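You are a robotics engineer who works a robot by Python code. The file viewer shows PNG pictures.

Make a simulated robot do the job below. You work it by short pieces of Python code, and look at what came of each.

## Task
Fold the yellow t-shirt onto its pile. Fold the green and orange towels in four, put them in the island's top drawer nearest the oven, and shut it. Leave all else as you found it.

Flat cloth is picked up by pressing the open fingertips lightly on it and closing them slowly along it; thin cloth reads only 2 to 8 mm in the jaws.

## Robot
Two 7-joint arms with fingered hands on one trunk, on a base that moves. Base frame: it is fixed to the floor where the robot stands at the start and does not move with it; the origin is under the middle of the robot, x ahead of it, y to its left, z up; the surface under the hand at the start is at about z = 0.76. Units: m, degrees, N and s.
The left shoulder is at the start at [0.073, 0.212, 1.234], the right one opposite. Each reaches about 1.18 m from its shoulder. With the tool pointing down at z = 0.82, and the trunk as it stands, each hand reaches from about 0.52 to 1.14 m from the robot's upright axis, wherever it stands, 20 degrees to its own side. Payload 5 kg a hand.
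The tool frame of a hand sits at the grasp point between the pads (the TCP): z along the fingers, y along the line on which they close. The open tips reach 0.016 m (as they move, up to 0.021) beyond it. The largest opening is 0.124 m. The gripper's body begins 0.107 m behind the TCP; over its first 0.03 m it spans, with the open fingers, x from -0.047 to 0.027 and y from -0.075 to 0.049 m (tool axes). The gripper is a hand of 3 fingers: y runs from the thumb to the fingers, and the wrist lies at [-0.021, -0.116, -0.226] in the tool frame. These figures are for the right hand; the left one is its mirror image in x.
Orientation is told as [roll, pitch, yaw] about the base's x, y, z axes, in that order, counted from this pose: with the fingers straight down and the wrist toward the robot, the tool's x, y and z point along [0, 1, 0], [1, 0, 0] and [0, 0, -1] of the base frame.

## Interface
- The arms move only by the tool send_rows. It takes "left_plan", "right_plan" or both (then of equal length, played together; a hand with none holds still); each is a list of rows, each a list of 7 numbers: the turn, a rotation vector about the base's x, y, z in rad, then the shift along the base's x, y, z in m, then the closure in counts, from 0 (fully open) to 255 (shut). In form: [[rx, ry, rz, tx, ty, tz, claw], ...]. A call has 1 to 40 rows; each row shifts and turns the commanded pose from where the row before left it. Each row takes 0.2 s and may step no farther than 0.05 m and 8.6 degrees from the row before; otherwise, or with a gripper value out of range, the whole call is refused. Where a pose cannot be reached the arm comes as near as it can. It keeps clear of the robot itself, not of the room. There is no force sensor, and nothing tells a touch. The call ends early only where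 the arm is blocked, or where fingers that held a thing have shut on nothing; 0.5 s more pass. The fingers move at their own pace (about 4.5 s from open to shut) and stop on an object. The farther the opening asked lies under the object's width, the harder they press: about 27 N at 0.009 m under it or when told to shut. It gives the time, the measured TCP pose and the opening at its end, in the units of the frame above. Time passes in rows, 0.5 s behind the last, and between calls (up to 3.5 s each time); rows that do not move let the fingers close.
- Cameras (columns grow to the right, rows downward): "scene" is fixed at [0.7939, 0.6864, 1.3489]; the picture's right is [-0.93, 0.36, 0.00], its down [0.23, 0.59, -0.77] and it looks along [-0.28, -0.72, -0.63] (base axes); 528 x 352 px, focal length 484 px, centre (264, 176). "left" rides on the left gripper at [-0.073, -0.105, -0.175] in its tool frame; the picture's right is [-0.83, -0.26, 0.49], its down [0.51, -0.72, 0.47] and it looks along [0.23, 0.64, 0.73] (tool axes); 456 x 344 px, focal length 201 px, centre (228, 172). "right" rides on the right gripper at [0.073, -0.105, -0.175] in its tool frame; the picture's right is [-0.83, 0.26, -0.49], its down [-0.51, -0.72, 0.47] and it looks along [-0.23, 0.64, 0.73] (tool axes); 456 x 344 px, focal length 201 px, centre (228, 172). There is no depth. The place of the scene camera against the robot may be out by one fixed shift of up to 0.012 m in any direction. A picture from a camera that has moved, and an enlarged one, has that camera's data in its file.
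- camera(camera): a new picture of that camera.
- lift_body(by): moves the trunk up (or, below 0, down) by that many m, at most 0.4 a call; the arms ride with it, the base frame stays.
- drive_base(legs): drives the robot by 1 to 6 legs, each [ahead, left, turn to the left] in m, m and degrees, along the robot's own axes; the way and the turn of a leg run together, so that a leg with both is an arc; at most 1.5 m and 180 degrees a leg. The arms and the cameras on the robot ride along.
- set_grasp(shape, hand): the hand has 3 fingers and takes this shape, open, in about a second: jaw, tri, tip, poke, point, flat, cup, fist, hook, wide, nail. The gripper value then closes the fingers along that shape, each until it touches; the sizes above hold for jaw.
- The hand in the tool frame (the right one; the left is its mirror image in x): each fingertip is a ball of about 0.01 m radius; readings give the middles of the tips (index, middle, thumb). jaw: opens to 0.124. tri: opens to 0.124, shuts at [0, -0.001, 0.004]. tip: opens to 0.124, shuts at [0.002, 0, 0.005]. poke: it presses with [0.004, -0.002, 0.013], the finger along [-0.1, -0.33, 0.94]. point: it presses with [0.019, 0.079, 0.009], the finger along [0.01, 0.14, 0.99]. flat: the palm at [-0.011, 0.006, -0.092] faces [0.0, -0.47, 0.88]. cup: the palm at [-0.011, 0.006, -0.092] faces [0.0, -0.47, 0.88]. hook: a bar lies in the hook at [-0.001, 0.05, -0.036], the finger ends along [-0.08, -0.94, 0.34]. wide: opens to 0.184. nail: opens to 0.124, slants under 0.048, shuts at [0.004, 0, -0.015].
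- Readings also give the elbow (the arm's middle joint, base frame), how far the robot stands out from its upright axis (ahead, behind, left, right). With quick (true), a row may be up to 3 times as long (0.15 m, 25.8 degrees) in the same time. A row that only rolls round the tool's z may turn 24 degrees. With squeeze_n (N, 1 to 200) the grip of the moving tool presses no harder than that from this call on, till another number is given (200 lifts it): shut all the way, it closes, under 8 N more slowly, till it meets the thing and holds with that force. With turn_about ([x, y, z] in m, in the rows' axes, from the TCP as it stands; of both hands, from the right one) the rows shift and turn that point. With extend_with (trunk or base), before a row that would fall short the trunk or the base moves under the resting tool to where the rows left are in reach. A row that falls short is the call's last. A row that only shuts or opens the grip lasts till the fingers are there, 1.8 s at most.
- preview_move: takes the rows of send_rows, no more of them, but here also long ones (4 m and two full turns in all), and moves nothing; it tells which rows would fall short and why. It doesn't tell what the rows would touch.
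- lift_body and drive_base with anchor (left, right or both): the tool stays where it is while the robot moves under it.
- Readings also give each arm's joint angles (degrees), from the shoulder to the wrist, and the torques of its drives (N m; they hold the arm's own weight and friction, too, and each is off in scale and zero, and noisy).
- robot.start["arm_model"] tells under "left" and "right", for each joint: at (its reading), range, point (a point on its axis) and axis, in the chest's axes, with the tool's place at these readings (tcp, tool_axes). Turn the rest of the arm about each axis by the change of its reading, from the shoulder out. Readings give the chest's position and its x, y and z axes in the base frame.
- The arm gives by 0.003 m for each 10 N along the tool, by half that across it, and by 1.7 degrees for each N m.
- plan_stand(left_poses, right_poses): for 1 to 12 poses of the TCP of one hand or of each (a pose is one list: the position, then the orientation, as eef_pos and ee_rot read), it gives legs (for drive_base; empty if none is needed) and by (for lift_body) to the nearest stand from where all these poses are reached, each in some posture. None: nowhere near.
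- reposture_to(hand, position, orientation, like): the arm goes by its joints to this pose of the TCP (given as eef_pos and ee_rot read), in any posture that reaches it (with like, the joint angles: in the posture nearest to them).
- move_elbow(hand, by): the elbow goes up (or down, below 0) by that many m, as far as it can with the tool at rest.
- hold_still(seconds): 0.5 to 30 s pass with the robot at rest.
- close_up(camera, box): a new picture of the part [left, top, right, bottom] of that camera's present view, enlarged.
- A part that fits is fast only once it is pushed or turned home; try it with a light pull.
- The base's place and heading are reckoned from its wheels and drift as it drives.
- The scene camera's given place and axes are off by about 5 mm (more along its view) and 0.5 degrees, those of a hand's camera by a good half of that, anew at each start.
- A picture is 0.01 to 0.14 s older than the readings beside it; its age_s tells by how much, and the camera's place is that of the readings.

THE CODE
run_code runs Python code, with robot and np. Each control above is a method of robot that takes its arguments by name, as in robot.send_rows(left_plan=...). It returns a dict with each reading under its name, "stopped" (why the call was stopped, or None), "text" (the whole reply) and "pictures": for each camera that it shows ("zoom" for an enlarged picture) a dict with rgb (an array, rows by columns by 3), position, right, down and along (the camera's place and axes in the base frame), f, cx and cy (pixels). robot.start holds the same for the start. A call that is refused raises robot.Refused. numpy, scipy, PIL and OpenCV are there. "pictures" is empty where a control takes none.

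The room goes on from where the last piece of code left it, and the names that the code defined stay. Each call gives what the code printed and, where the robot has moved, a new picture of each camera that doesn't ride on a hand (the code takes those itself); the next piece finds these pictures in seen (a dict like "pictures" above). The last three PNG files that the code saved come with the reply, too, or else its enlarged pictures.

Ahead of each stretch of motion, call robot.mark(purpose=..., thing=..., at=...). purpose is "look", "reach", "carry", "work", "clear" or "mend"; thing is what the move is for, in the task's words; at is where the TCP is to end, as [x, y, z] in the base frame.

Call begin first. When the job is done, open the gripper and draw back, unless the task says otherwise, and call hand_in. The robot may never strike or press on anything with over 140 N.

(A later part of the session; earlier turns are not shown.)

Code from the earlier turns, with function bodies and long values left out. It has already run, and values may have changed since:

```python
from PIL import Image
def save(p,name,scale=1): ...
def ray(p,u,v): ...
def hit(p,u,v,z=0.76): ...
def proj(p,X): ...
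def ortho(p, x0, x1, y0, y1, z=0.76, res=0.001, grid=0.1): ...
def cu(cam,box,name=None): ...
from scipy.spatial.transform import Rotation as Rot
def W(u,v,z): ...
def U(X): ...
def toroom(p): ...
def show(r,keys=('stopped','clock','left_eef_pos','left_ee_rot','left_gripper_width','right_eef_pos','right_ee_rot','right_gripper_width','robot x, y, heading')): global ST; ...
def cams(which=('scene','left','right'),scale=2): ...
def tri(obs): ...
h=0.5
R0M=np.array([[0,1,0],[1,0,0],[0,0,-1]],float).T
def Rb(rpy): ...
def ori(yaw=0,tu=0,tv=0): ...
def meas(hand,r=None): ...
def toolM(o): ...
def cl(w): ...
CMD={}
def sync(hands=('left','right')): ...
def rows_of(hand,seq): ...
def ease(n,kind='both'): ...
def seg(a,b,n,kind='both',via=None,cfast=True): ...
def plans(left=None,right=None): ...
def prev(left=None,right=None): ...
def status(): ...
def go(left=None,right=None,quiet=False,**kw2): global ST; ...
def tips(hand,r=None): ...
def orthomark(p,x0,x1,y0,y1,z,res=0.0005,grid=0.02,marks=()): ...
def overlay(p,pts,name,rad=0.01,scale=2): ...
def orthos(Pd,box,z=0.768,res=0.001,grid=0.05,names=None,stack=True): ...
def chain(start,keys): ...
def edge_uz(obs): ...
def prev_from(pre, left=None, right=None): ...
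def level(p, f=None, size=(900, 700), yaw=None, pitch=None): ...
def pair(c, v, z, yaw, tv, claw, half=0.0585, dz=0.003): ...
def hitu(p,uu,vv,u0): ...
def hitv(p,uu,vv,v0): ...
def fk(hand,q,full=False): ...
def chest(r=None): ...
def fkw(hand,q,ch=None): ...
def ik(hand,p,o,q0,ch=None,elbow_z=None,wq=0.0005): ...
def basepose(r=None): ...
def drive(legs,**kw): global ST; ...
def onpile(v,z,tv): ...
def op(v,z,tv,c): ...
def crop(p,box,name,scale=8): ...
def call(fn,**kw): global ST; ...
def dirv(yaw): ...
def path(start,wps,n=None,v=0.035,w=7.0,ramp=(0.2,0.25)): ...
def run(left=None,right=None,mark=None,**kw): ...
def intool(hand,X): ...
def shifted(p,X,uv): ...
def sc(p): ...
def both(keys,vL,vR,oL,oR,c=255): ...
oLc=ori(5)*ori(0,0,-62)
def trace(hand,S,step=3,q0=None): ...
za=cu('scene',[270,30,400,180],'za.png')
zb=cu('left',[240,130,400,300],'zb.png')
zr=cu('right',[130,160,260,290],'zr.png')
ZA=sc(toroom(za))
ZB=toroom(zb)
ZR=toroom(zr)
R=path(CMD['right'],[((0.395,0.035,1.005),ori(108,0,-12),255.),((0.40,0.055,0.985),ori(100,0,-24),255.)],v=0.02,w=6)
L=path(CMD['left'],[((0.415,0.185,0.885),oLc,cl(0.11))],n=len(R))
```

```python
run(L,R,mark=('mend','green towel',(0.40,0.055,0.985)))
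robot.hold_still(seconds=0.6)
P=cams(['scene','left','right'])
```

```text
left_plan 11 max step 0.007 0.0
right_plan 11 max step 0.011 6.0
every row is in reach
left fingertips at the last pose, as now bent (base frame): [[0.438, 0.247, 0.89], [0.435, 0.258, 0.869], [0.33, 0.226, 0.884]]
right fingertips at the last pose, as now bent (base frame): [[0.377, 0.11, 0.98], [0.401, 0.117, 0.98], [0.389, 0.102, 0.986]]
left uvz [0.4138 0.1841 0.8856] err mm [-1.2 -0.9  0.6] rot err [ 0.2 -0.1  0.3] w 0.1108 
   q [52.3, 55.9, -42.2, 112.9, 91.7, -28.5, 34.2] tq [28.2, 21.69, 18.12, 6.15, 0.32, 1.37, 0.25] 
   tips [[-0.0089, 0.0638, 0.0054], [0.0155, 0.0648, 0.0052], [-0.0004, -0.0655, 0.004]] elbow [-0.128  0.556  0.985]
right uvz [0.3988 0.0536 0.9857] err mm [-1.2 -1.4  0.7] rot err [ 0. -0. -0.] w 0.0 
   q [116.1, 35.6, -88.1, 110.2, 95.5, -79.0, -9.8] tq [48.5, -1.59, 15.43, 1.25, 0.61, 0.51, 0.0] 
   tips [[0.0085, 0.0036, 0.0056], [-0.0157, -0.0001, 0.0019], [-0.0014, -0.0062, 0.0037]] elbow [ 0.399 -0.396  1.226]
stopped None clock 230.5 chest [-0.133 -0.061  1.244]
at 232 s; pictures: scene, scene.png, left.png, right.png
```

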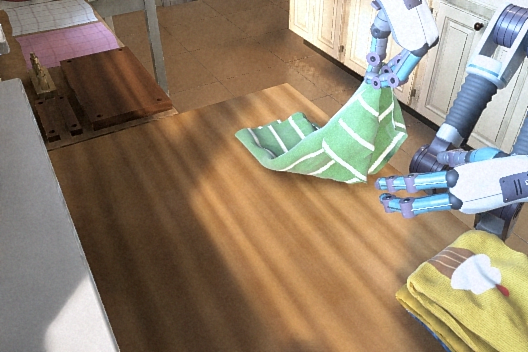

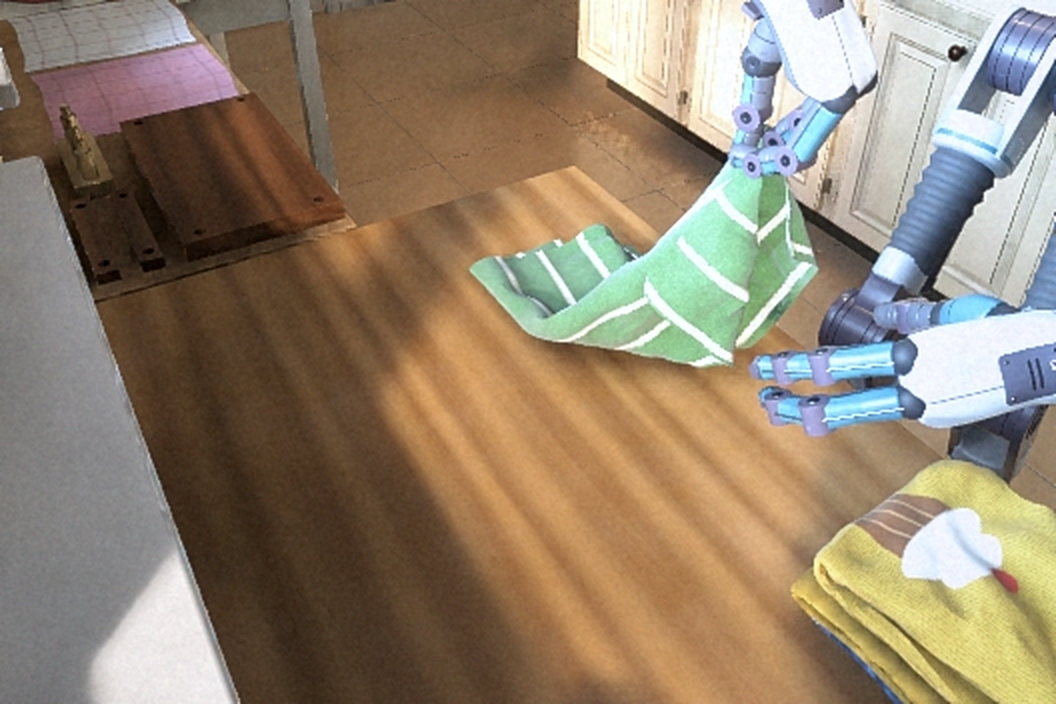

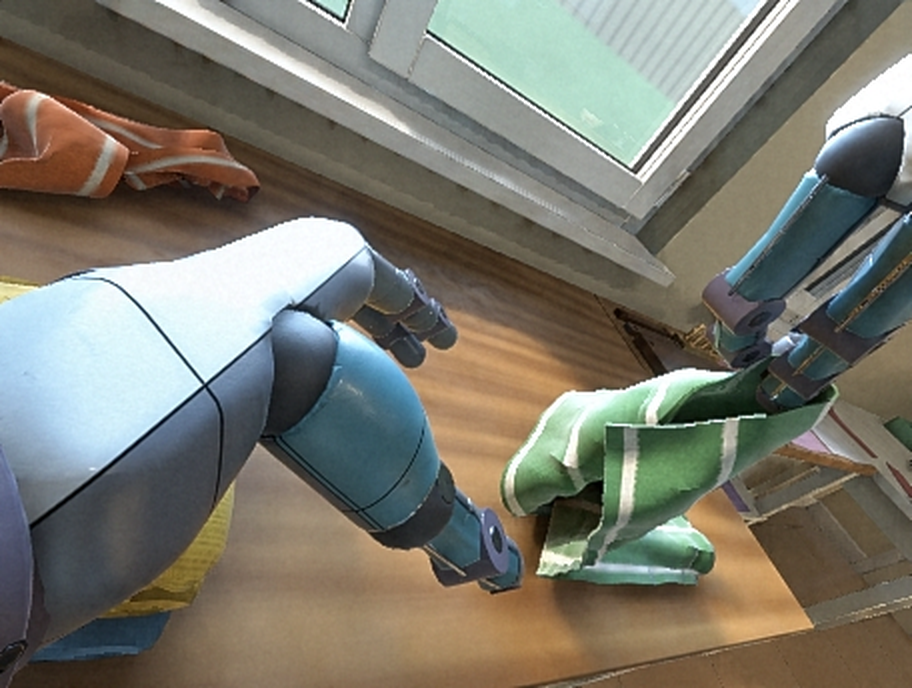

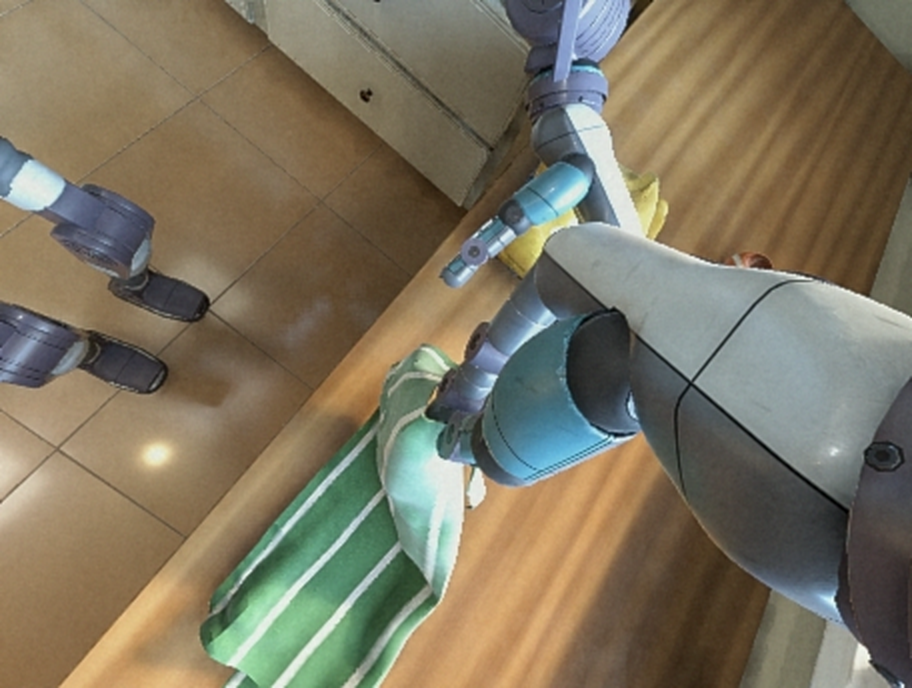

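```python
za=cu('scene',[305,65,435,195],'za.png'); save(za,'za.png',2)
zb=cu('left',[240,160,430,310],'zb.png'); save(zb,'zb.png',2)
zr=cu('right',[160,150,270,270],'zr.png'); save(zr,'zr.png',2)
ZA=sc(toroom(za)); ZB=toroom(zb); ZR=toroom(zr)
```

```text
at 232 s; pictures: za.png, zb.png, zr.png
```

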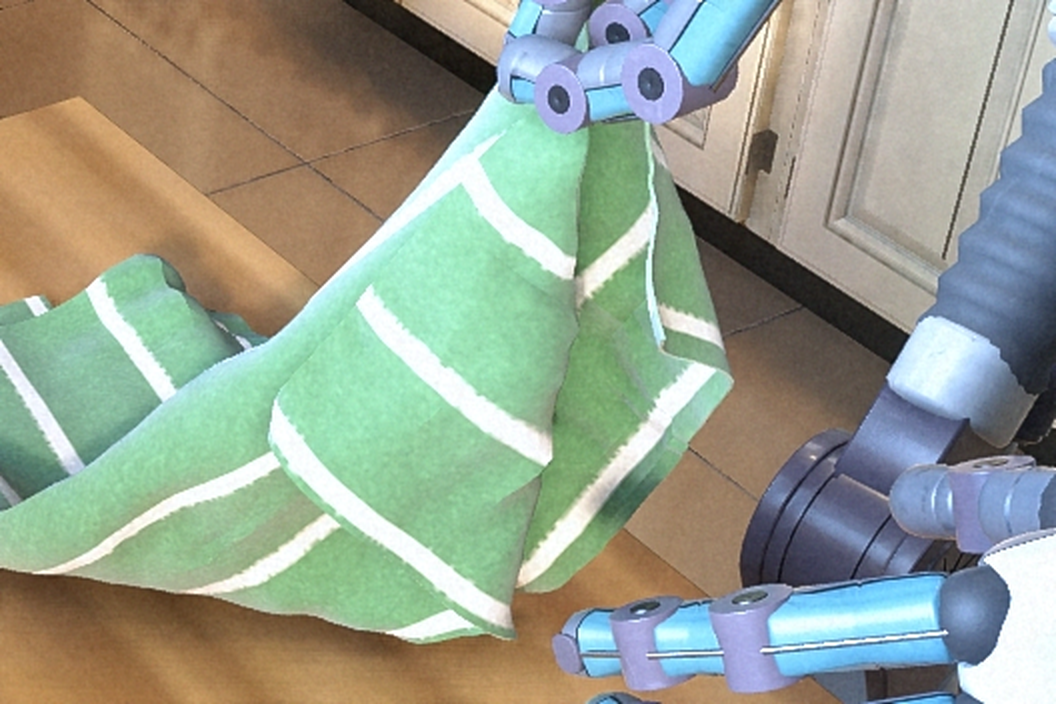

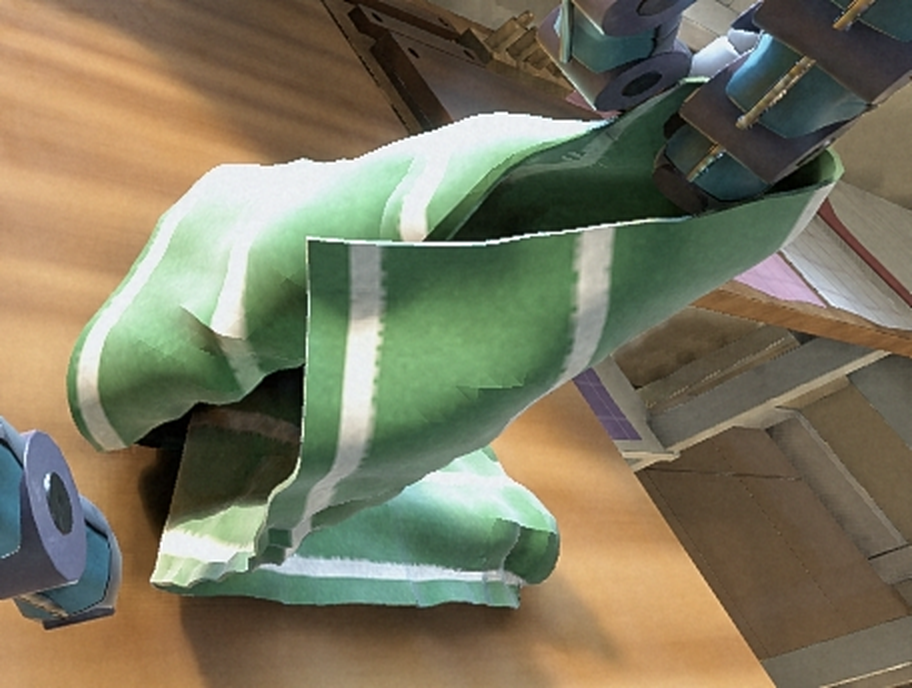

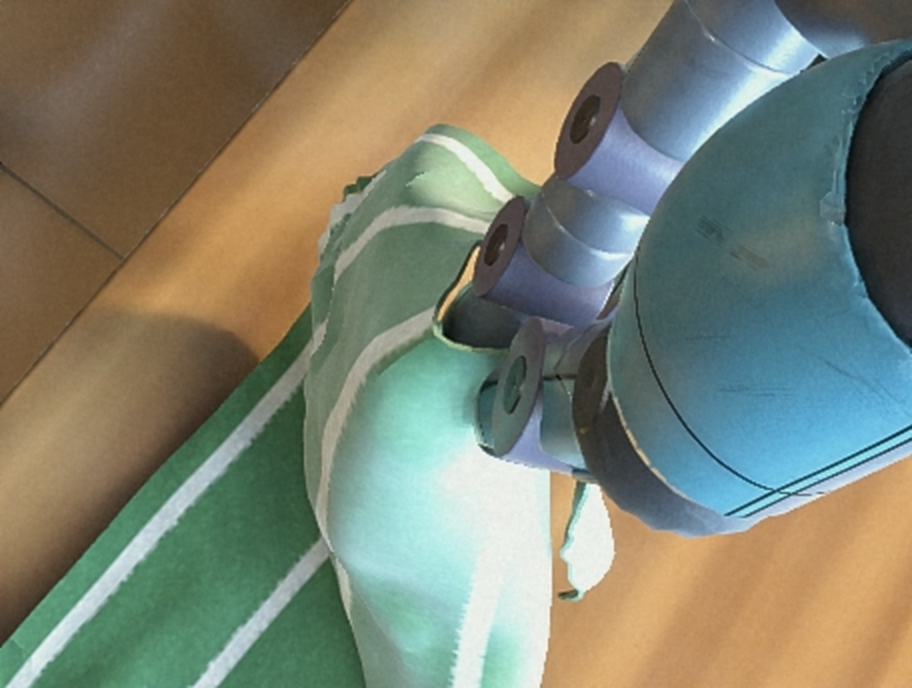

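```python
A1=tri([(ZA,660*h,348*h),(ZB,308*h,238*h)]); print("A'",A1)
A2=tri([(ZA,655*h,310*h),(ZB,366*h,245*h)]); print('s1',A2)
A3=tri([(ZA,654*h,160*h),(ZB,598*h,226*h)]); print('s2',A3)
A4=tri([(ZA,733*h,382*h),(ZB,298*h,470*h),(ZR,440*h,125*h)]); print('long edge bend',A4)
A5=tri([(ZA,722*h,345*h),(ZB,340*h,480*h),(ZR,428*h,138*h)]); print('s1 bend',A5)
es=A3[0]-A1[0]; es/=np.linalg.norm(es); el=A4[0]-A1[0]; el/=np.linalg.norm(el); n=np.cross(es,el); n/=np.linalg.norm(n); print(es,el,n)
print('C',tri([(ZA,270*h,440*h),(ZR,568*h,598*h)]))
print(tips('right'))
```

```text
A' (array([0.40476704, 0.1113012 , 0.92159508]), [[-0.4, -4.1], [-5.2, 1.1]])
s1 (array([0.39985001, 0.10189031, 0.92831618]), [[-0.3, -4.9], [-6.4, 1.3]])
s2 (array([0.38557682, 0.0772048 , 0.96333997]), [[1.0, -7.6], [-11.8, 1.9]])
long edge bend (array([0.36337268, 0.10528477, 0.88971147]), [[-0.1, -0.7], [-0.7, 0.9], [0.5, 0.2]])
s1 bend (array([0.36111801, 0.09766197, 0.89589757]), [[1.5, 2.2], [1.1, -4.4], [-2.8, -0.1]])
[-0.33540998 -0.59594298  0.72962463] [-0.78703672 -0.11439115 -0.60620778] [ 0.4474508  -0.78233033 -0.43329787]
C (array([0.47777234, 0.02735954, 0.85878802]), [[-0.6, -0.2], [-0.2, -0.8]])
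[array([0.38981892, 0.05320706, 0.97973981]), array([0.41429343, 0.05521439, 0.98290033]), array([0.40126702, 0.04672896, 0.98470319])]
at 232 s; pictures: none, as the robot has not moved
```

```python
print('crease5',tri([(ZA,575*h,270*h),(ZB,412*h,238*h)]))
print('crease6',tri([(ZA,550*h,450*h),(ZB,250*h,390*h)]))
print('crease6b',tri([(ZA,550*h,450*h),(ZB,228*h,335*h)]))
print('crease7',tri([(ZA,513*h,620*h),(ZB,112*h,448*h)]))
def oyz(y,z):
    z=np.array(z,float); z/=np.linalg.norm(z); y=np.array(y,float); y-=z*(y@z); y/=np.linalg.norm(y); x=np.cross(y,z)
    return Rot.from_matrix(np.c_[x,y,z]@R0M.T)
G=A1[0]+0.017*es+0.017*el; print(G)
for y,z in [((0.62,-0.72,-0.2),(-0.66,-0.58,-0.42)),((0.72,-0.62,-0.2),(-0.55,-0.68,-0.45)),((0.8,-0.55,-0.15),(-0.45,-0.76,-0.45))]:
    o=oyz(y,z); S_=path(CMD['left'],[(G-0.05*toolM(o)[:,2],o,150.),(G,o,150.)])
    print(y,z,np.degrees(np.arccos(toolM(o)[:,1]@n)).round(0)); trace('left',S_,100)
```

```text
crease5 (array([0.4071986 , 0.07518087, 0.92790056]), [[-0.0, -2.5], [-3.1, 0.6]])
crease6 (array([0.40116496, 0.07144248, 0.85777109]), [[-0.6, -2.9], [-3.2, 0.6]])
crease6b (array([0.4122503 , 0.08297633, 0.86806915]), [[-0.3, -1.7], [-1.8, 0.4]])
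crease7 (array([0.41018649, 0.07617159, 0.79666912]), [[-1.7, -4.7], [-4.8, 1.1]])
[0.38568544 0.09922552 0.92369317]
(0.62, -0.72, -0.2) (-0.66, -0.58, -0.42) 22.0
0 [0.416 0.185 0.895] q [ 54.  55. -41. 111.  97. -33.  30.] err 0.0 0.0 elbow [-0.12  0.55  0.98] wrist [0.29 0.39 0.98]
10 [0.386 0.099 0.924] q [ 72.  37. -49.  93. 116. -79.   8.] err 0.0 0.0 elbow [0.05 0.48 0.97] wrist [0.46 0.32 1.02]
(0.72, -0.62, -0.2) (-0.55, -0.68, -0.45) 30.0
0 [0.415 0.185 0.898] q [ 54.  55. -41. 112.  97. -33.  30.] err 0.0 0.0 elbow [-0.12  0.55  0.98] wrist [0.29 0.39 0.99]
8 [0.386 0.099 0.924] q [ 69.  41. -48.  99. 112. -69.  14.] err 0.0 0.0 elbow [0.02 0.5  0.97] wrist [0.42 0.33 1.03]
(0.8, -0.55, -0.15) (-0.45, -0.76, -0.45) 37.0
0 [0.415 0.184 0.9  ] q [ 54.  55. -41. 112.  97. -33.  30.] err 0.0 0.0 elbow [-0.12  0.55  0.98] wrist [0.29 0.39 0.99]
7 [0.386 0.099 0.924] q [ 65.  43. -45. 103. 111. -62.  15.] err 0.0 0.0 elbow [-0.01  0.51  0.96] wrist [0.39 0.34 1.02]
at 232 s; pictures: none, as the robot has not moved
```

```python
oA=oyz((0.72,-0.62,-0.2),(-0.55,-0.68,-0.45)); MA=toolM(oA)
G=A1[0]+0.014*(es+el); g0=G-0.011*MA[:,1]
L=path(CMD['left'],[(g0-0.06*MA[:,2],oA,cl(0.04))],n=10,ramp=(0.2,0.05))
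L+=seg(L[-1],(g0,oA,cl(0.04)),5,'out')
L+=seg(L[-1],(G-0.003*MA[:,1],oA,255.),5,'lin')+[(G-0.003*MA[:,1],oA,255.)]
run(L,None,mark=('reach','green towel',G))
P=cams(['scene','left'])
zb=cu('left',[170,150,330,290],'zb.png'); save(zb,'zb.png',2)
```

```text
left_plan 21 max step 0.018 4.5
every row is in reach
left fingertips at the last pose, as now bent (base frame): [[0.42, 0.121, 0.921], [0.423, 0.132, 0.899], [0.306, 0.182, 0.933]]
left uvz [0.3852 0.1019 0.9246] err mm [-1.4 -1.2  0.8] rot err [ 0.2 -0.3  0.3] w 0.0 
   q [69.5, 41.4, -48.0, 99.4, 112.4, -68.7, 13.8] tq [37.01, 13.92, 18.13, 5.77, 1.45, 0.63, 0.22] 
   tips [[-0.0095, 0.0045, 0.0062], [0.0164, 0.0041, 0.0065], [-0.0002, -0.0129, 0.0054]] elbow [0.015 0.504 0.971]
right uvz [0.3988 0.0539 0.9857] err mm [-1.2 -1.1  0.7] rot err [ 0. -0. -0.] w 0.0 
   q [116.1, 35.6, -88.0, 110.2, 95.5, -79.0, -9.8] tq [48.43, -1.12, 15.38, 0.84, 0.5, 0.48, -0.1] 
   tips [[0.0085, 0.0036, 0.0056], [-0.0157, -0.0001, 0.0019], [-0.0014, -0.0062, 0.0037]] elbow [ 0.399 -0.396  1.226]
stopped None clock 236.3 chest [-0.133 -0.06   1.244]
at 237 s; pictures: scene, scene.png, left.png, zb.png
```

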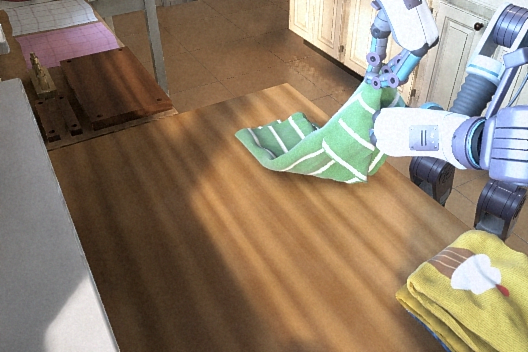

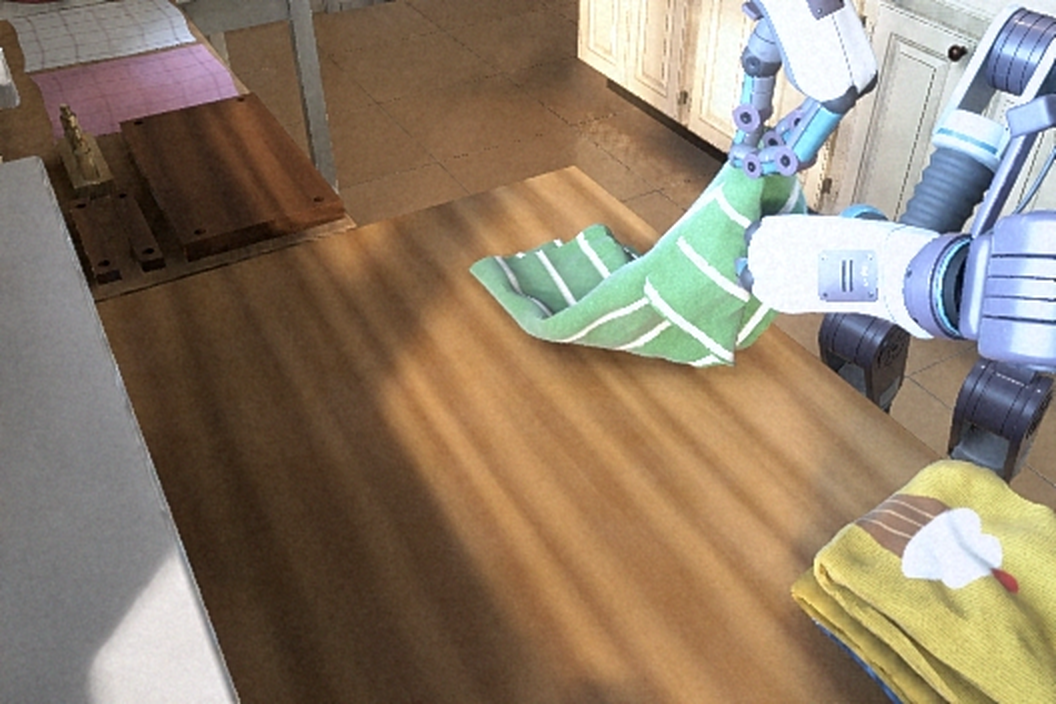

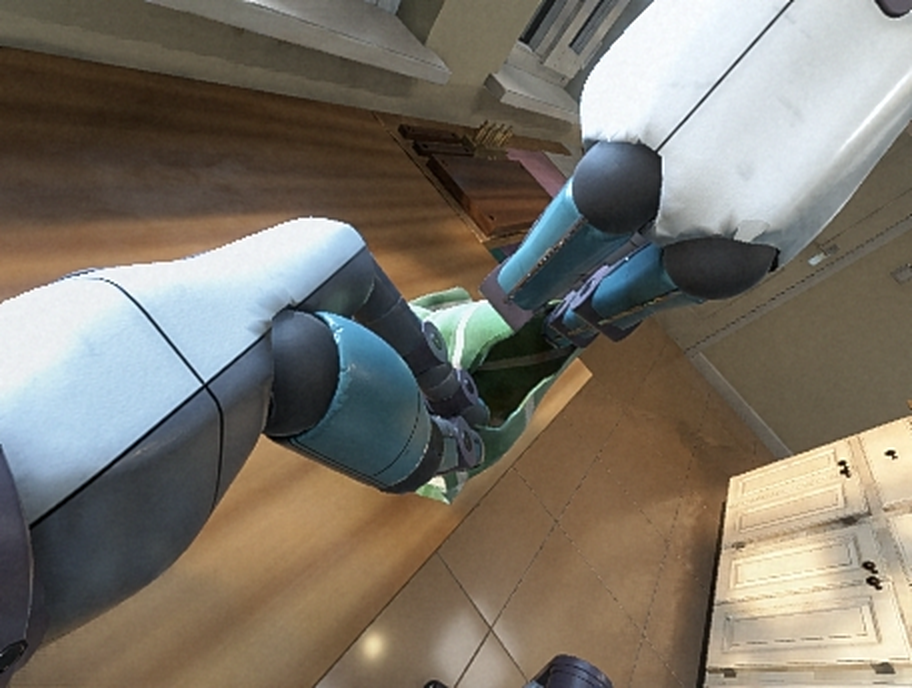

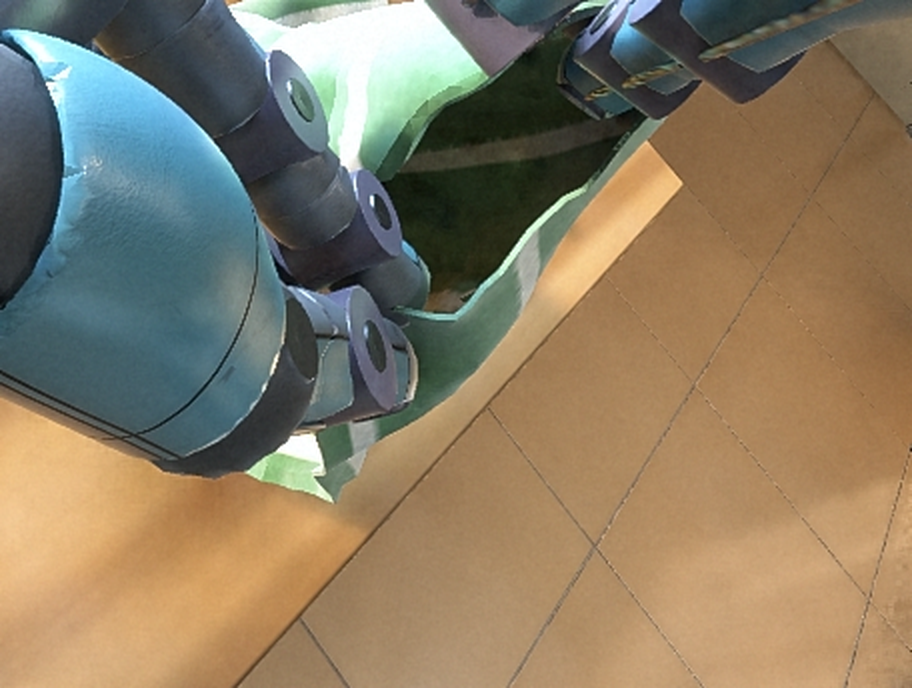

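```python
oLh=ori(0,10,0)*ori(0,0,-38); oRc=ori(8)*ori(0,0,58)
L=path(CMD['left'],[((0.42,0.135,0.94),oA,255.),((0.48,0.13,1.02),ori(-25)*ori(0,0,-55),255.),((0.52,0.06,1.14),ori(-8)*ori(0,0,-45),255.),((0.53,0.02,1.21),oLh,255.)],n=24)
R=path(CMD['right'],[((0.42,0.04,1.0),ori(98,0,-20),cl(0.03)),((0.46,-0.03,1.03),ori(85,0,-5),cl(0.07)),((0.50,-0.16,1.02),ori(50)*ori(0,0,25),cl(0.07)),((0.52,-0.19,0.95),oRc,cl(0.07))],n=24,ramp=(0.3,0.2))
prev(L,R); q=trace('left',L,6); q=trace('right',R,4)
print(np.round([np.linalg.norm(a[0]-b[0]) for a,b in zip(L,R)],3))
```

```text
left_plan 24 max step 0.019 3.3
right_plan 24 max step 0.024 6.3
every row is in reach
left fingertips at the last pose, as now bent (base frame): [[0.525, 0.086, 1.213], [0.521, 0.106, 1.2], [0.511, 0.092, 1.205]]
right fingertips at the last pose, as now bent (base frame): [[0.542, -0.104, 0.955], [0.543, -0.121, 0.936], [0.534, -0.114, 0.947]]
0 [0.39  0.108 0.925] q [ 70.  41. -48.  98. 113. -70.  13.] err 0.0 0.0 elbow [0.02 0.5  0.97] wrist [0.43 0.34 1.03]
6 [0.453 0.134 0.976] q [ 75.  40. -46.  94. 112. -69.  13.] err 0.0 0.0 elbow [0.05 0.5  1.  ] wrist [0.46 0.36 1.08]
12 [0.502 0.106 1.073] q [ 84.  40. -47. 101.  98. -61.  31.] err 0.0 0.0 elbow [0.08 0.51 1.04] wrist [0.45 0.32 1.2 ]
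18 [0.525 0.045 1.166] q [ 95.  36. -51. 109.  75. -63.  58.] err 0.0 0.0 elbow [0.13 0.5  1.1 ] wrist [0.41 0.22 1.31]
23 [0.53 0.02 1.21] q [100.  33. -53. 113.  64. -66.  67.] err 0.0 0.0 elbow [0.16 0.48 1.13] wrist [0.39 0.18 1.35]
0 [0.407 0.051 0.99 ] q [116.  37. -87. 110.  96. -78. -11.] err 0.0 0.0 elbow [ 0.4  -0.4   1.23] wrist [0.45 0.04 1.24]
4 [0.444 0.004 1.021] q [115.  48. -83. 113.  96. -71. -11.] err 0.0 0.0 elbow [ 0.36 -0.49  1.22] wrist [ 0.47 -0.06  1.27]
8 [ 0.477 -0.08   1.029] q [111.  62. -79. 114. 101. -61.  -7.] err 0.0 0.0 elbow [ 0.29 -0.59  1.21] wrist [ 0.49 -0.2   1.25]
12 [ 0.497 -0.154  1.022] q [107.  72. -79. 112. 109. -55.   1.] err 0.0 0.0 elbow [ 0.22 -0.65  1.21] wrist [ 0.51 -0.31  1.22]
16 [ 0.511 -0.178  1.003] q [101.  80. -80. 113. 115. -38.  10.] err 0.0 0.0 elbow [ 0.17 -0.68  1.21] wrist [ 0.49 -0.38  1.16]
20 [ 0.519 -0.189  0.966] q [ 94.  84. -84. 115. 121. -18.  18.] err 0.0 0.0 elbow [ 0.14 -0.7   1.2 ] wrist [ 0.45 -0.41  1.08]
23 [ 0.52 -0.19  0.95] q [ 91.  84. -86. 116. 123.  -9.  21.] err 0.0 0.0 elbow [ 0.13 -0.7   1.2 ] wrist [ 0.43 -0.41  1.05]
[0.088 0.102 0.118 0.137 0.151 0.164 0.178 0.194 0.212 0.232 0.248 0.259
 0.265 0.267 0.267 0.27  0.275 0.283 0.293 0.304 0.314 0.323 0.33  0.334]
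at 237 s; pictures: scene
```

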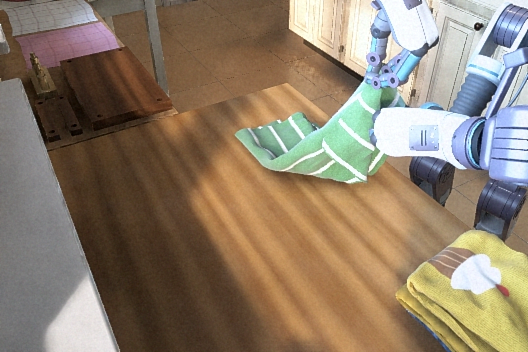

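```python
L=[CMD['left']]+L; R=[(CMD['right'][0],CMD['right'][1],cl(0.015))]+R
run(L,R,mark=('work','green towel',(0.53,0.02,1.21)))
robot.hold_still(seconds=1.0)
P=cams(['scene','left','right'])
```

```text
left_plan 25 max step 0.019 3.3
right_plan 25 max step 0.024 6.3
every row is in reach
left fingertips at the last pose, as now bent (base frame): [[0.525, 0.086, 1.213], [0.521, 0.106, 1.2], [0.511, 0.092, 1.205]]
right fingertips at the last pose, as now bent (base frame): [[0.542, -0.104, 0.955], [0.543, -0.121, 0.936], [0.534, -0.114, 0.947]]
left uvz [0.5289 0.0189 1.2113] err mm [-1.1 -1.1  1.3] rot err [ 0.  -0.3  0.1] w 0.0 
   q [101.0, 33.9, -54.0, 113.1, 63.8, -64.6, 68.2] tq [43.01, 5.84, 19.76, -0.62, -0.73, 1.67, 0.38] 
   tips [[-0.0094, 0.0028, 0.0053], [0.0152, -0.001, 0.003], [0.0016, -0.0111, 0.0033]] elbow [0.157 0.486 1.137]
right uvz [ 0.5185 -0.1907  0.9504] err mm [-1.5 -0.7  0.4] rot err [-0.2 -0.  -0.1] w 0.068 
   q [90.1, 84.5, -84.9, 116.7, 121.1, -9.4, 22.7] tq [25.36, 10.87, 15.59, 4.78, 0.28, 1.1, -0.19] 
   tips [[0.0093, 0.0448, 0.0046], [-0.0163, 0.0446, 0.0044], [-0.0005, -0.0458, 0.003]] elbow [ 0.133 -0.698  1.2  ]
stopped None clock 243.1 chest [-0.132 -0.06   1.244]
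at 245 s; pictures: scene, scene.png, left.png, right.png
```

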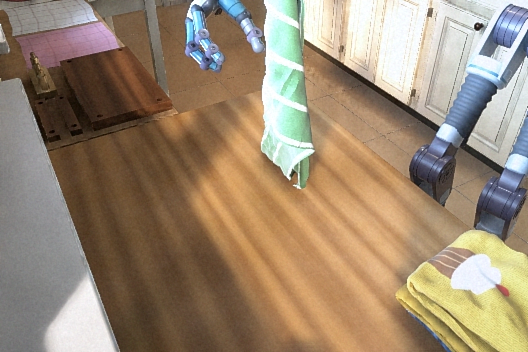

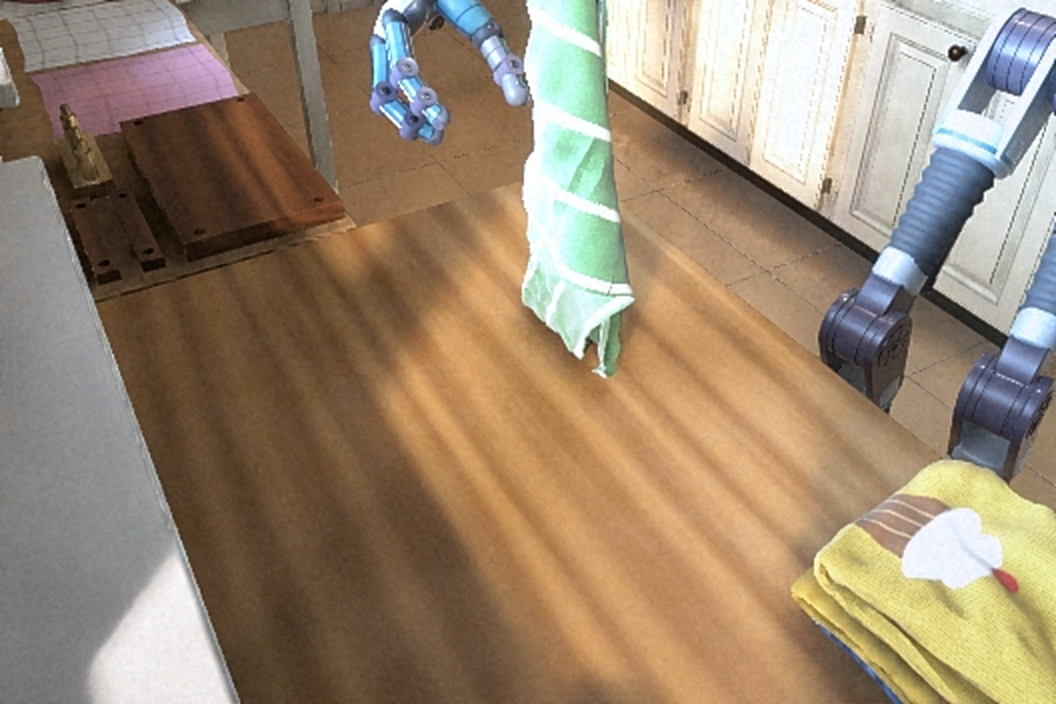

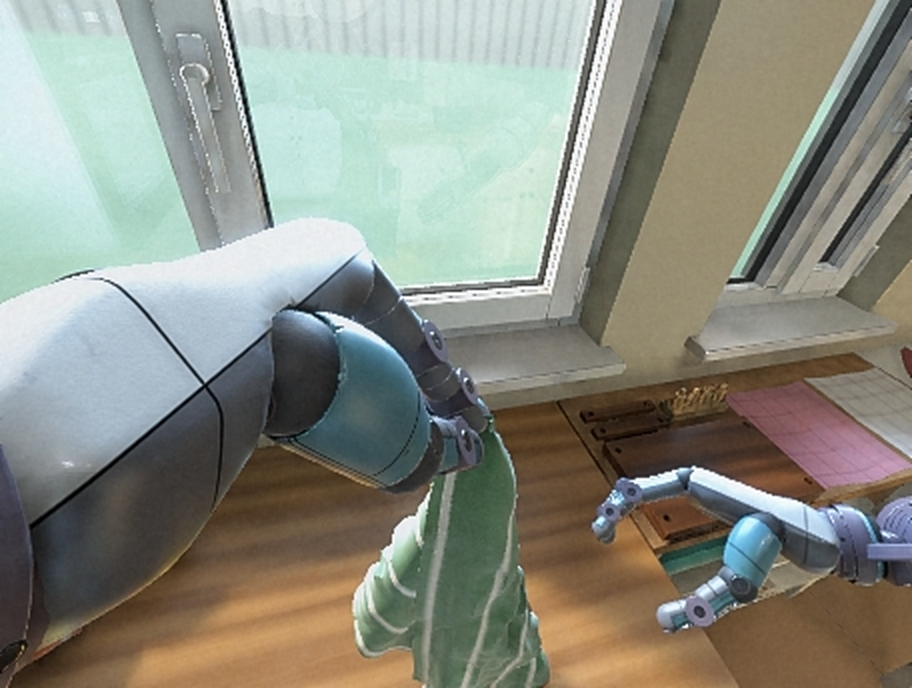

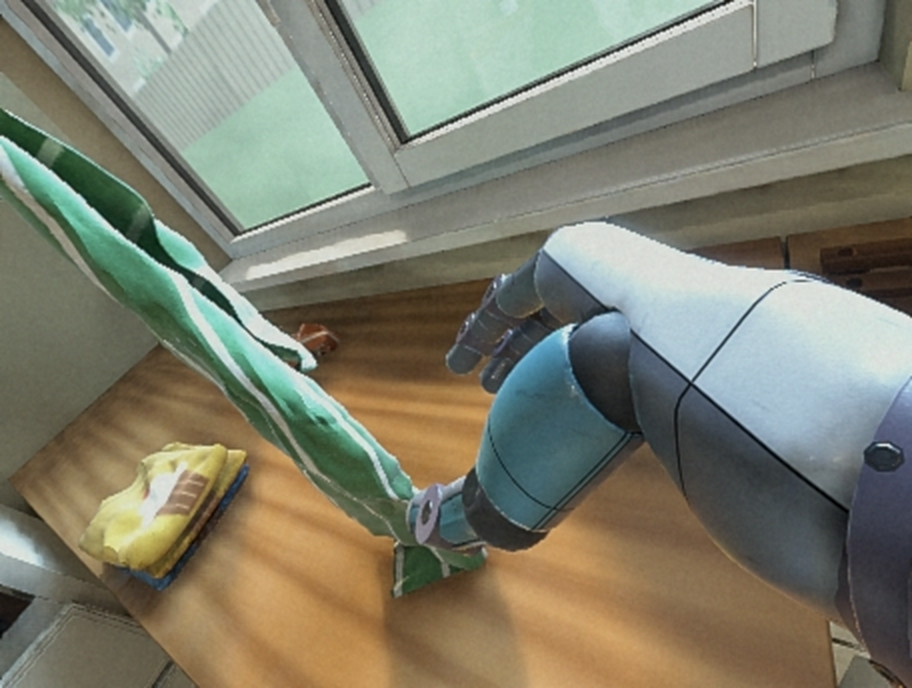

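```python
za=cu('scene',[230,0,360,200],'za.png'); save(za,'za.png',2)
zb=cu('left',[160,220,300,344],'zb.png'); save(zb,'zb.png',2)
zr=cu('right',[0,40,250,310],'zr.png'); save(zr,'zr.png',2)
ZA=sc(toroom(za)); ZB=toroom(zb); ZR=toroom(zr)
```

```text
at 245 s; pictures: za.png, zb.png, zr.png
```

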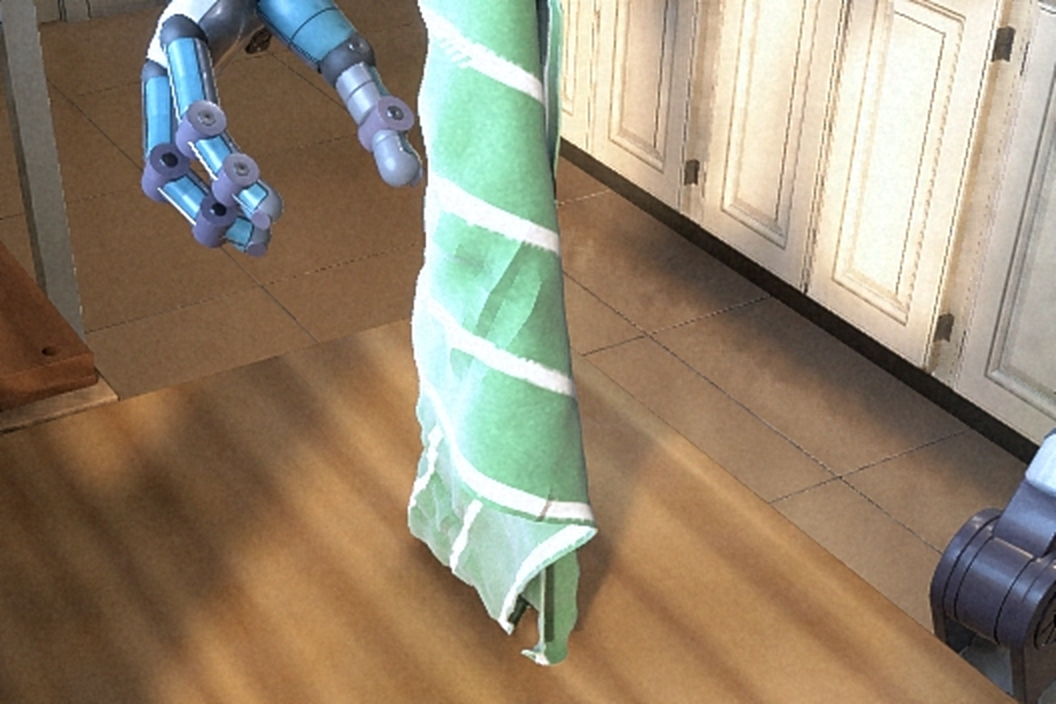

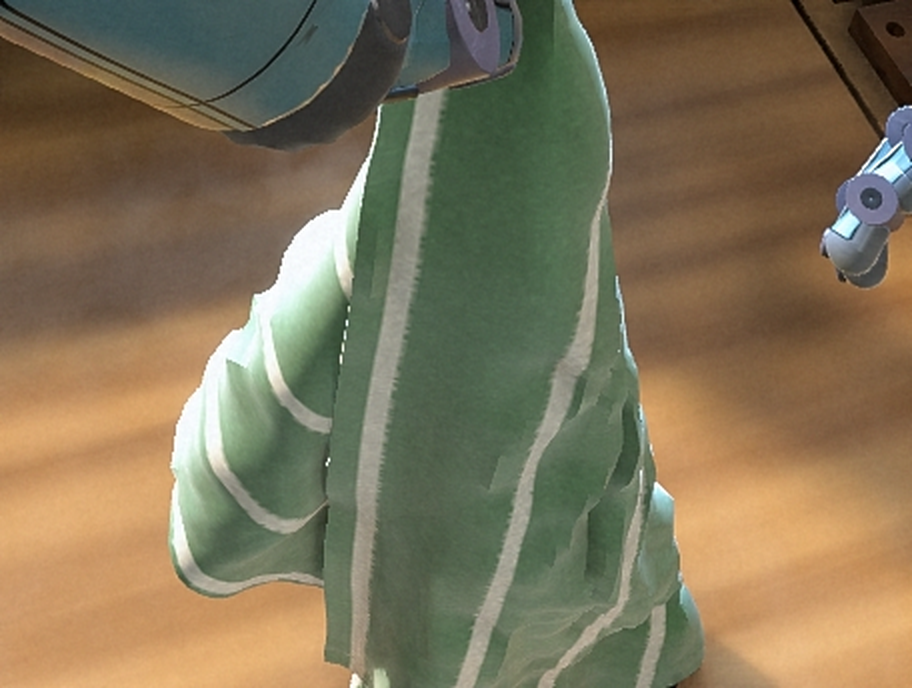

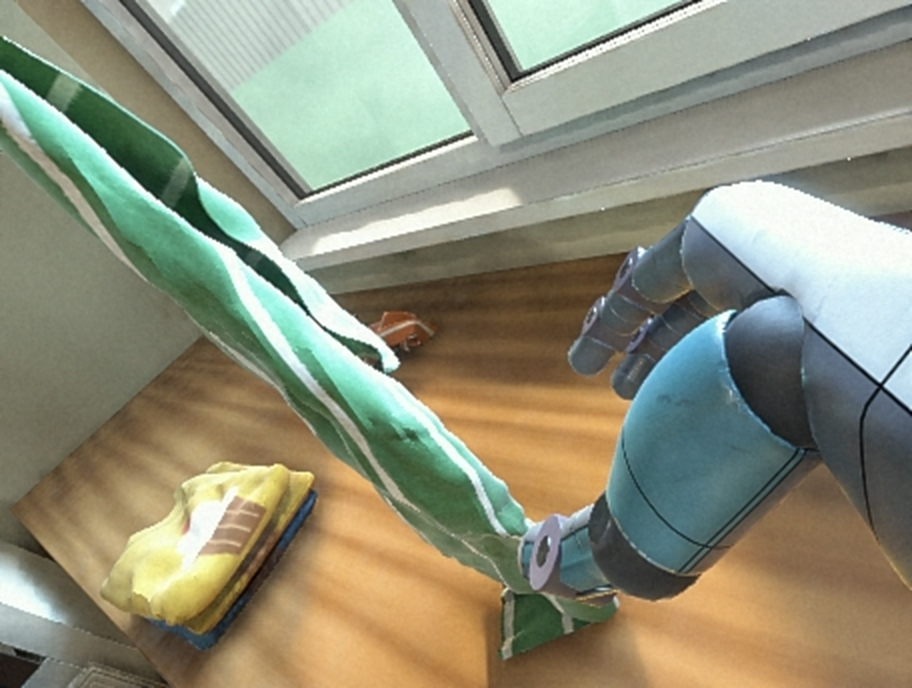

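```python
zr=cu('right',[110,130,190,200],'zr.png'); save(zr,'zr.png',2); ZR2=toroom(zr)
za=cu('scene',[250,70,330,160],'za.png'); save(za,'za.png',2); ZA2=sc(toroom(za))
print('C',tri([(ZA,418*h,400*h),(ZR,398*h,365*h)]))
print('C',tri([(ZA,418*h,400*h),(ZB,175*h,470*h)]))
print('lobe',tri([(ZA,595*h,528*h),(ZB,205*h,595*h)]))
print('lobe',tri([(ZA,595*h,528*h),(ZB,270*h,585*h)]))
print('s6',tri([(ZA,425*h,295*h),(ZB,225*h,350*h)]))
print('s5',tri([(ZA,428*h,185*h),(ZB,258*h,300*h)]))
```

```text
C (array([ 5.73300087e-01, -8.26792087e-04,  9.37950256e-01]), [[2.9, -0.2], [1.6, -1.2]])
C (array([0.57788667, 0.06344743, 0.96239597]), [[36.5, 12.3], [24.4, -50.1]])
lobe (array([0.53249537, 0.07834404, 0.90319463]), [[-0.5, -0.1], [-0.4, 0.7]])
lobe (array([0.52758662, 0.06093812, 0.89311115]), [[-7.5, -2.7], [-6.0, 11.1]])
s6 (array([0.58070191, 0.05057342, 1.00760965]), [[23.1, 10.1], [15.8, -31.8]])
s5 (array([0.57396912, 0.04035455, 1.04788342]), [[23.4, 11.4], [16.2, -33.9]])
at 245 s; pictures: zr.png, za.png
```

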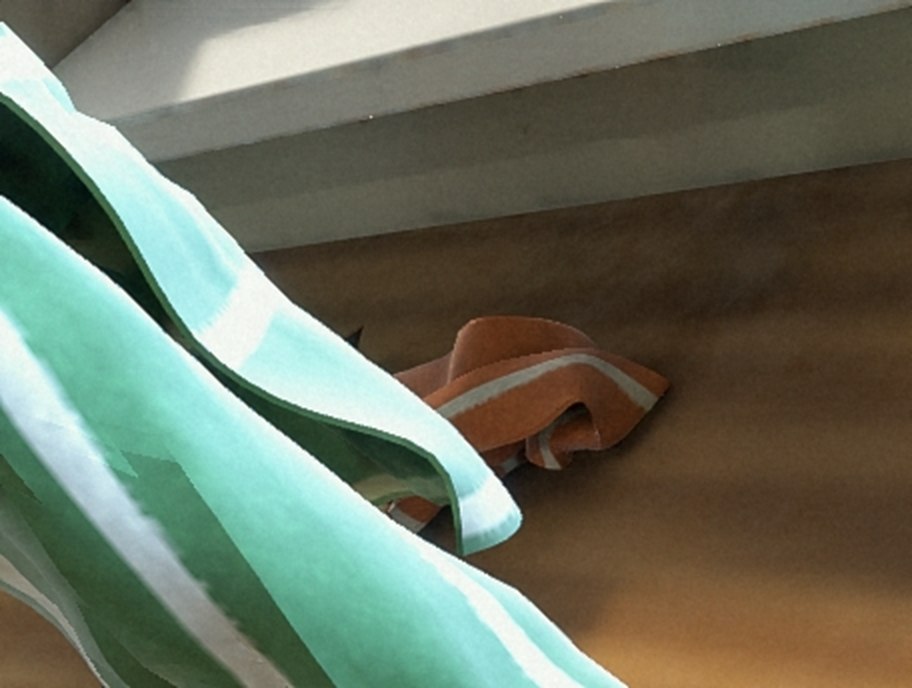

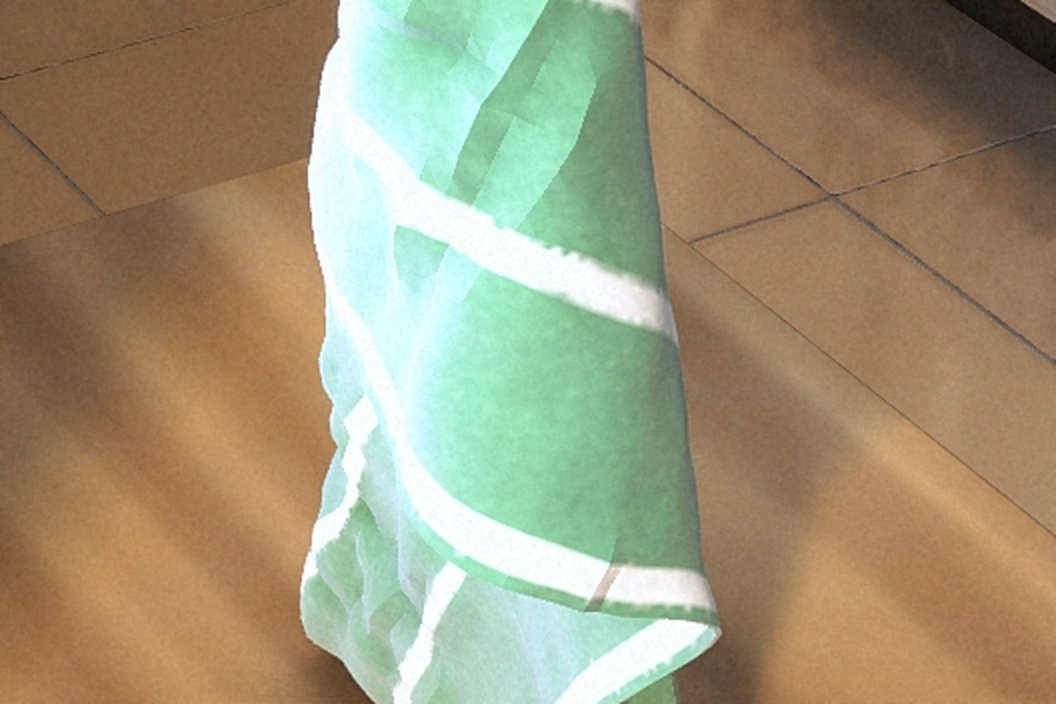

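```python
ims=[orthomark(p,0.46,0.64,-0.10,0.12,0.945,res=0.0005,grid=0.02,marks=[(0.571,0.0)]) for p in (ZA,ZB,ZR)]
Image.fromarray(np.hstack(ims)).save('o.png')
print(ZR['position'],ZB['position'])
print('tip',tri([(ZA2,328*h,300*h),(ZR2,462*h,553*h)]))
print('outer',tri([(ZA2,335*h,300*h),(ZR2,520*h,515*h)]))
print('main lobe bottom',tri([(ZA,410*h,520*h),(ZB,700*h,660*h)]))
print('s6 edge',tri([(ZA2,330*h,70*h),(ZR2,205*h,350*h)]))
```

```text
[ 0.43008284 -0.31326634  1.1061    ] [0.3927656  0.06963118 1.3731    ]
tip (array([ 0.56497986, -0.00495666,  0.94360963]), [[16.9, -2.1], [16.7, -11.9]])
outer (array([ 0.56938395, -0.00740641,  0.94263885]), [[0.9, 0.0], [0.9, -0.6]])
main lobe bottom (array([ 0.50102253, -0.13183893,  0.75911812]), [[5.6, 2.5], [2.7, -9.1]])
s6 edge (array([ 5.64020762e-01, -9.59026057e-04,  9.97595752e-01]), [[24.1, -4.3], [27.0, -15.9]])
at 245 s; pictures: o.png
```

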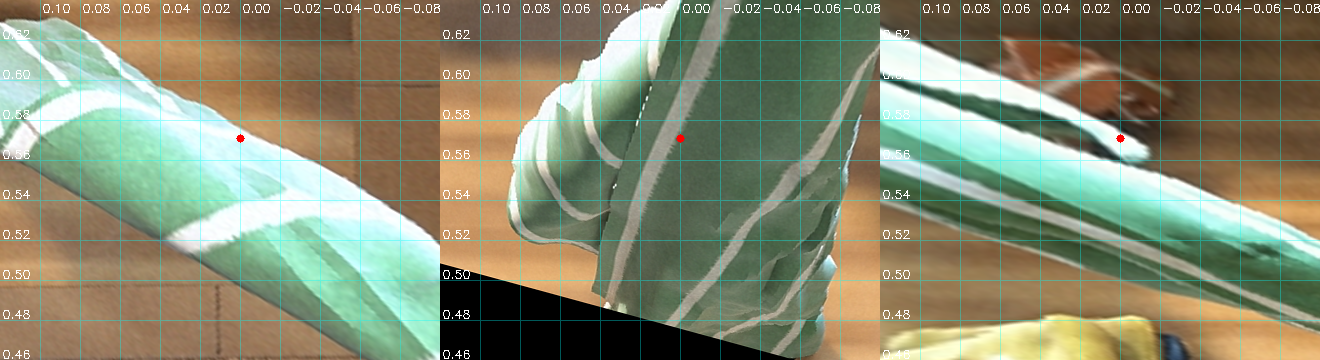

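```python
oC=ori(24)*ori(0,0,64); MC=toolM(oC)
R=path(CMD['right'],[((0.575,-0.12,0.955),oC,cl(0.034)),((0.577,-0.062,0.956),oC,cl(0.034))],n=9)
run(None,R,mark=('reach','green towel',(0.567,0.008,0.953)))
P=cams(['right'])
zr=cu('right',[150,130,290,270],'zr.png'); save(zr,'zr.png',2); ZR3=toroom(zr)
za=cu('scene',[210,50,330,170],'za.png'); save(za,'za.png',2); ZA3=sc(toroom(za))
```

```text
right_plan 9 max step 0.02 4.1
every row is in reach
right fingertips at the last pose, as now bent (base frame): [[0.612, 0.052, 0.962], [0.618, 0.042, 0.94], [0.538, -0.002, 0.955]]
left uvz [0.5291 0.0193 1.2112] err mm [-0.9 -0.7  1.2] rot err [ 0.  -0.3  0.1] w 0.0 
   q [100.9, 33.9, -54.0, 113.1, 63.9, -64.5, 68.1] tq [42.88, 5.75, 19.81, -0.6, -0.7, 1.58, 0.36] 
   tips [[-0.0094, 0.0028, 0.0053], [0.0152, -0.001, 0.003], [0.0016, -0.0111, 0.0033]] elbow [0.157 0.487 1.136]
right uvz [ 0.5749 -0.0626  0.957 ] err mm [-2.1 -0.6  1. ] rot err [-0.1  0.1 -0.2] w 0.0333 
   q [87.9, 64.8, -75.8, 99.9, 139.1, -25.3, 3.6] tq [38.89, 9.93, 16.5, 7.18, 0.64, 0.72, -0.09] 
   tips [[0.0086, 0.0259, 0.0048], [-0.0159, 0.0278, 0.0052], [0.0007, -0.0271, 0.0044]] elbow [ 0.248 -0.611  1.126]
stopped None clock 247.4 chest [-0.132 -0.06   1.244]
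at 247 s; pictures: scene, right.png, zr.png, za.png
```

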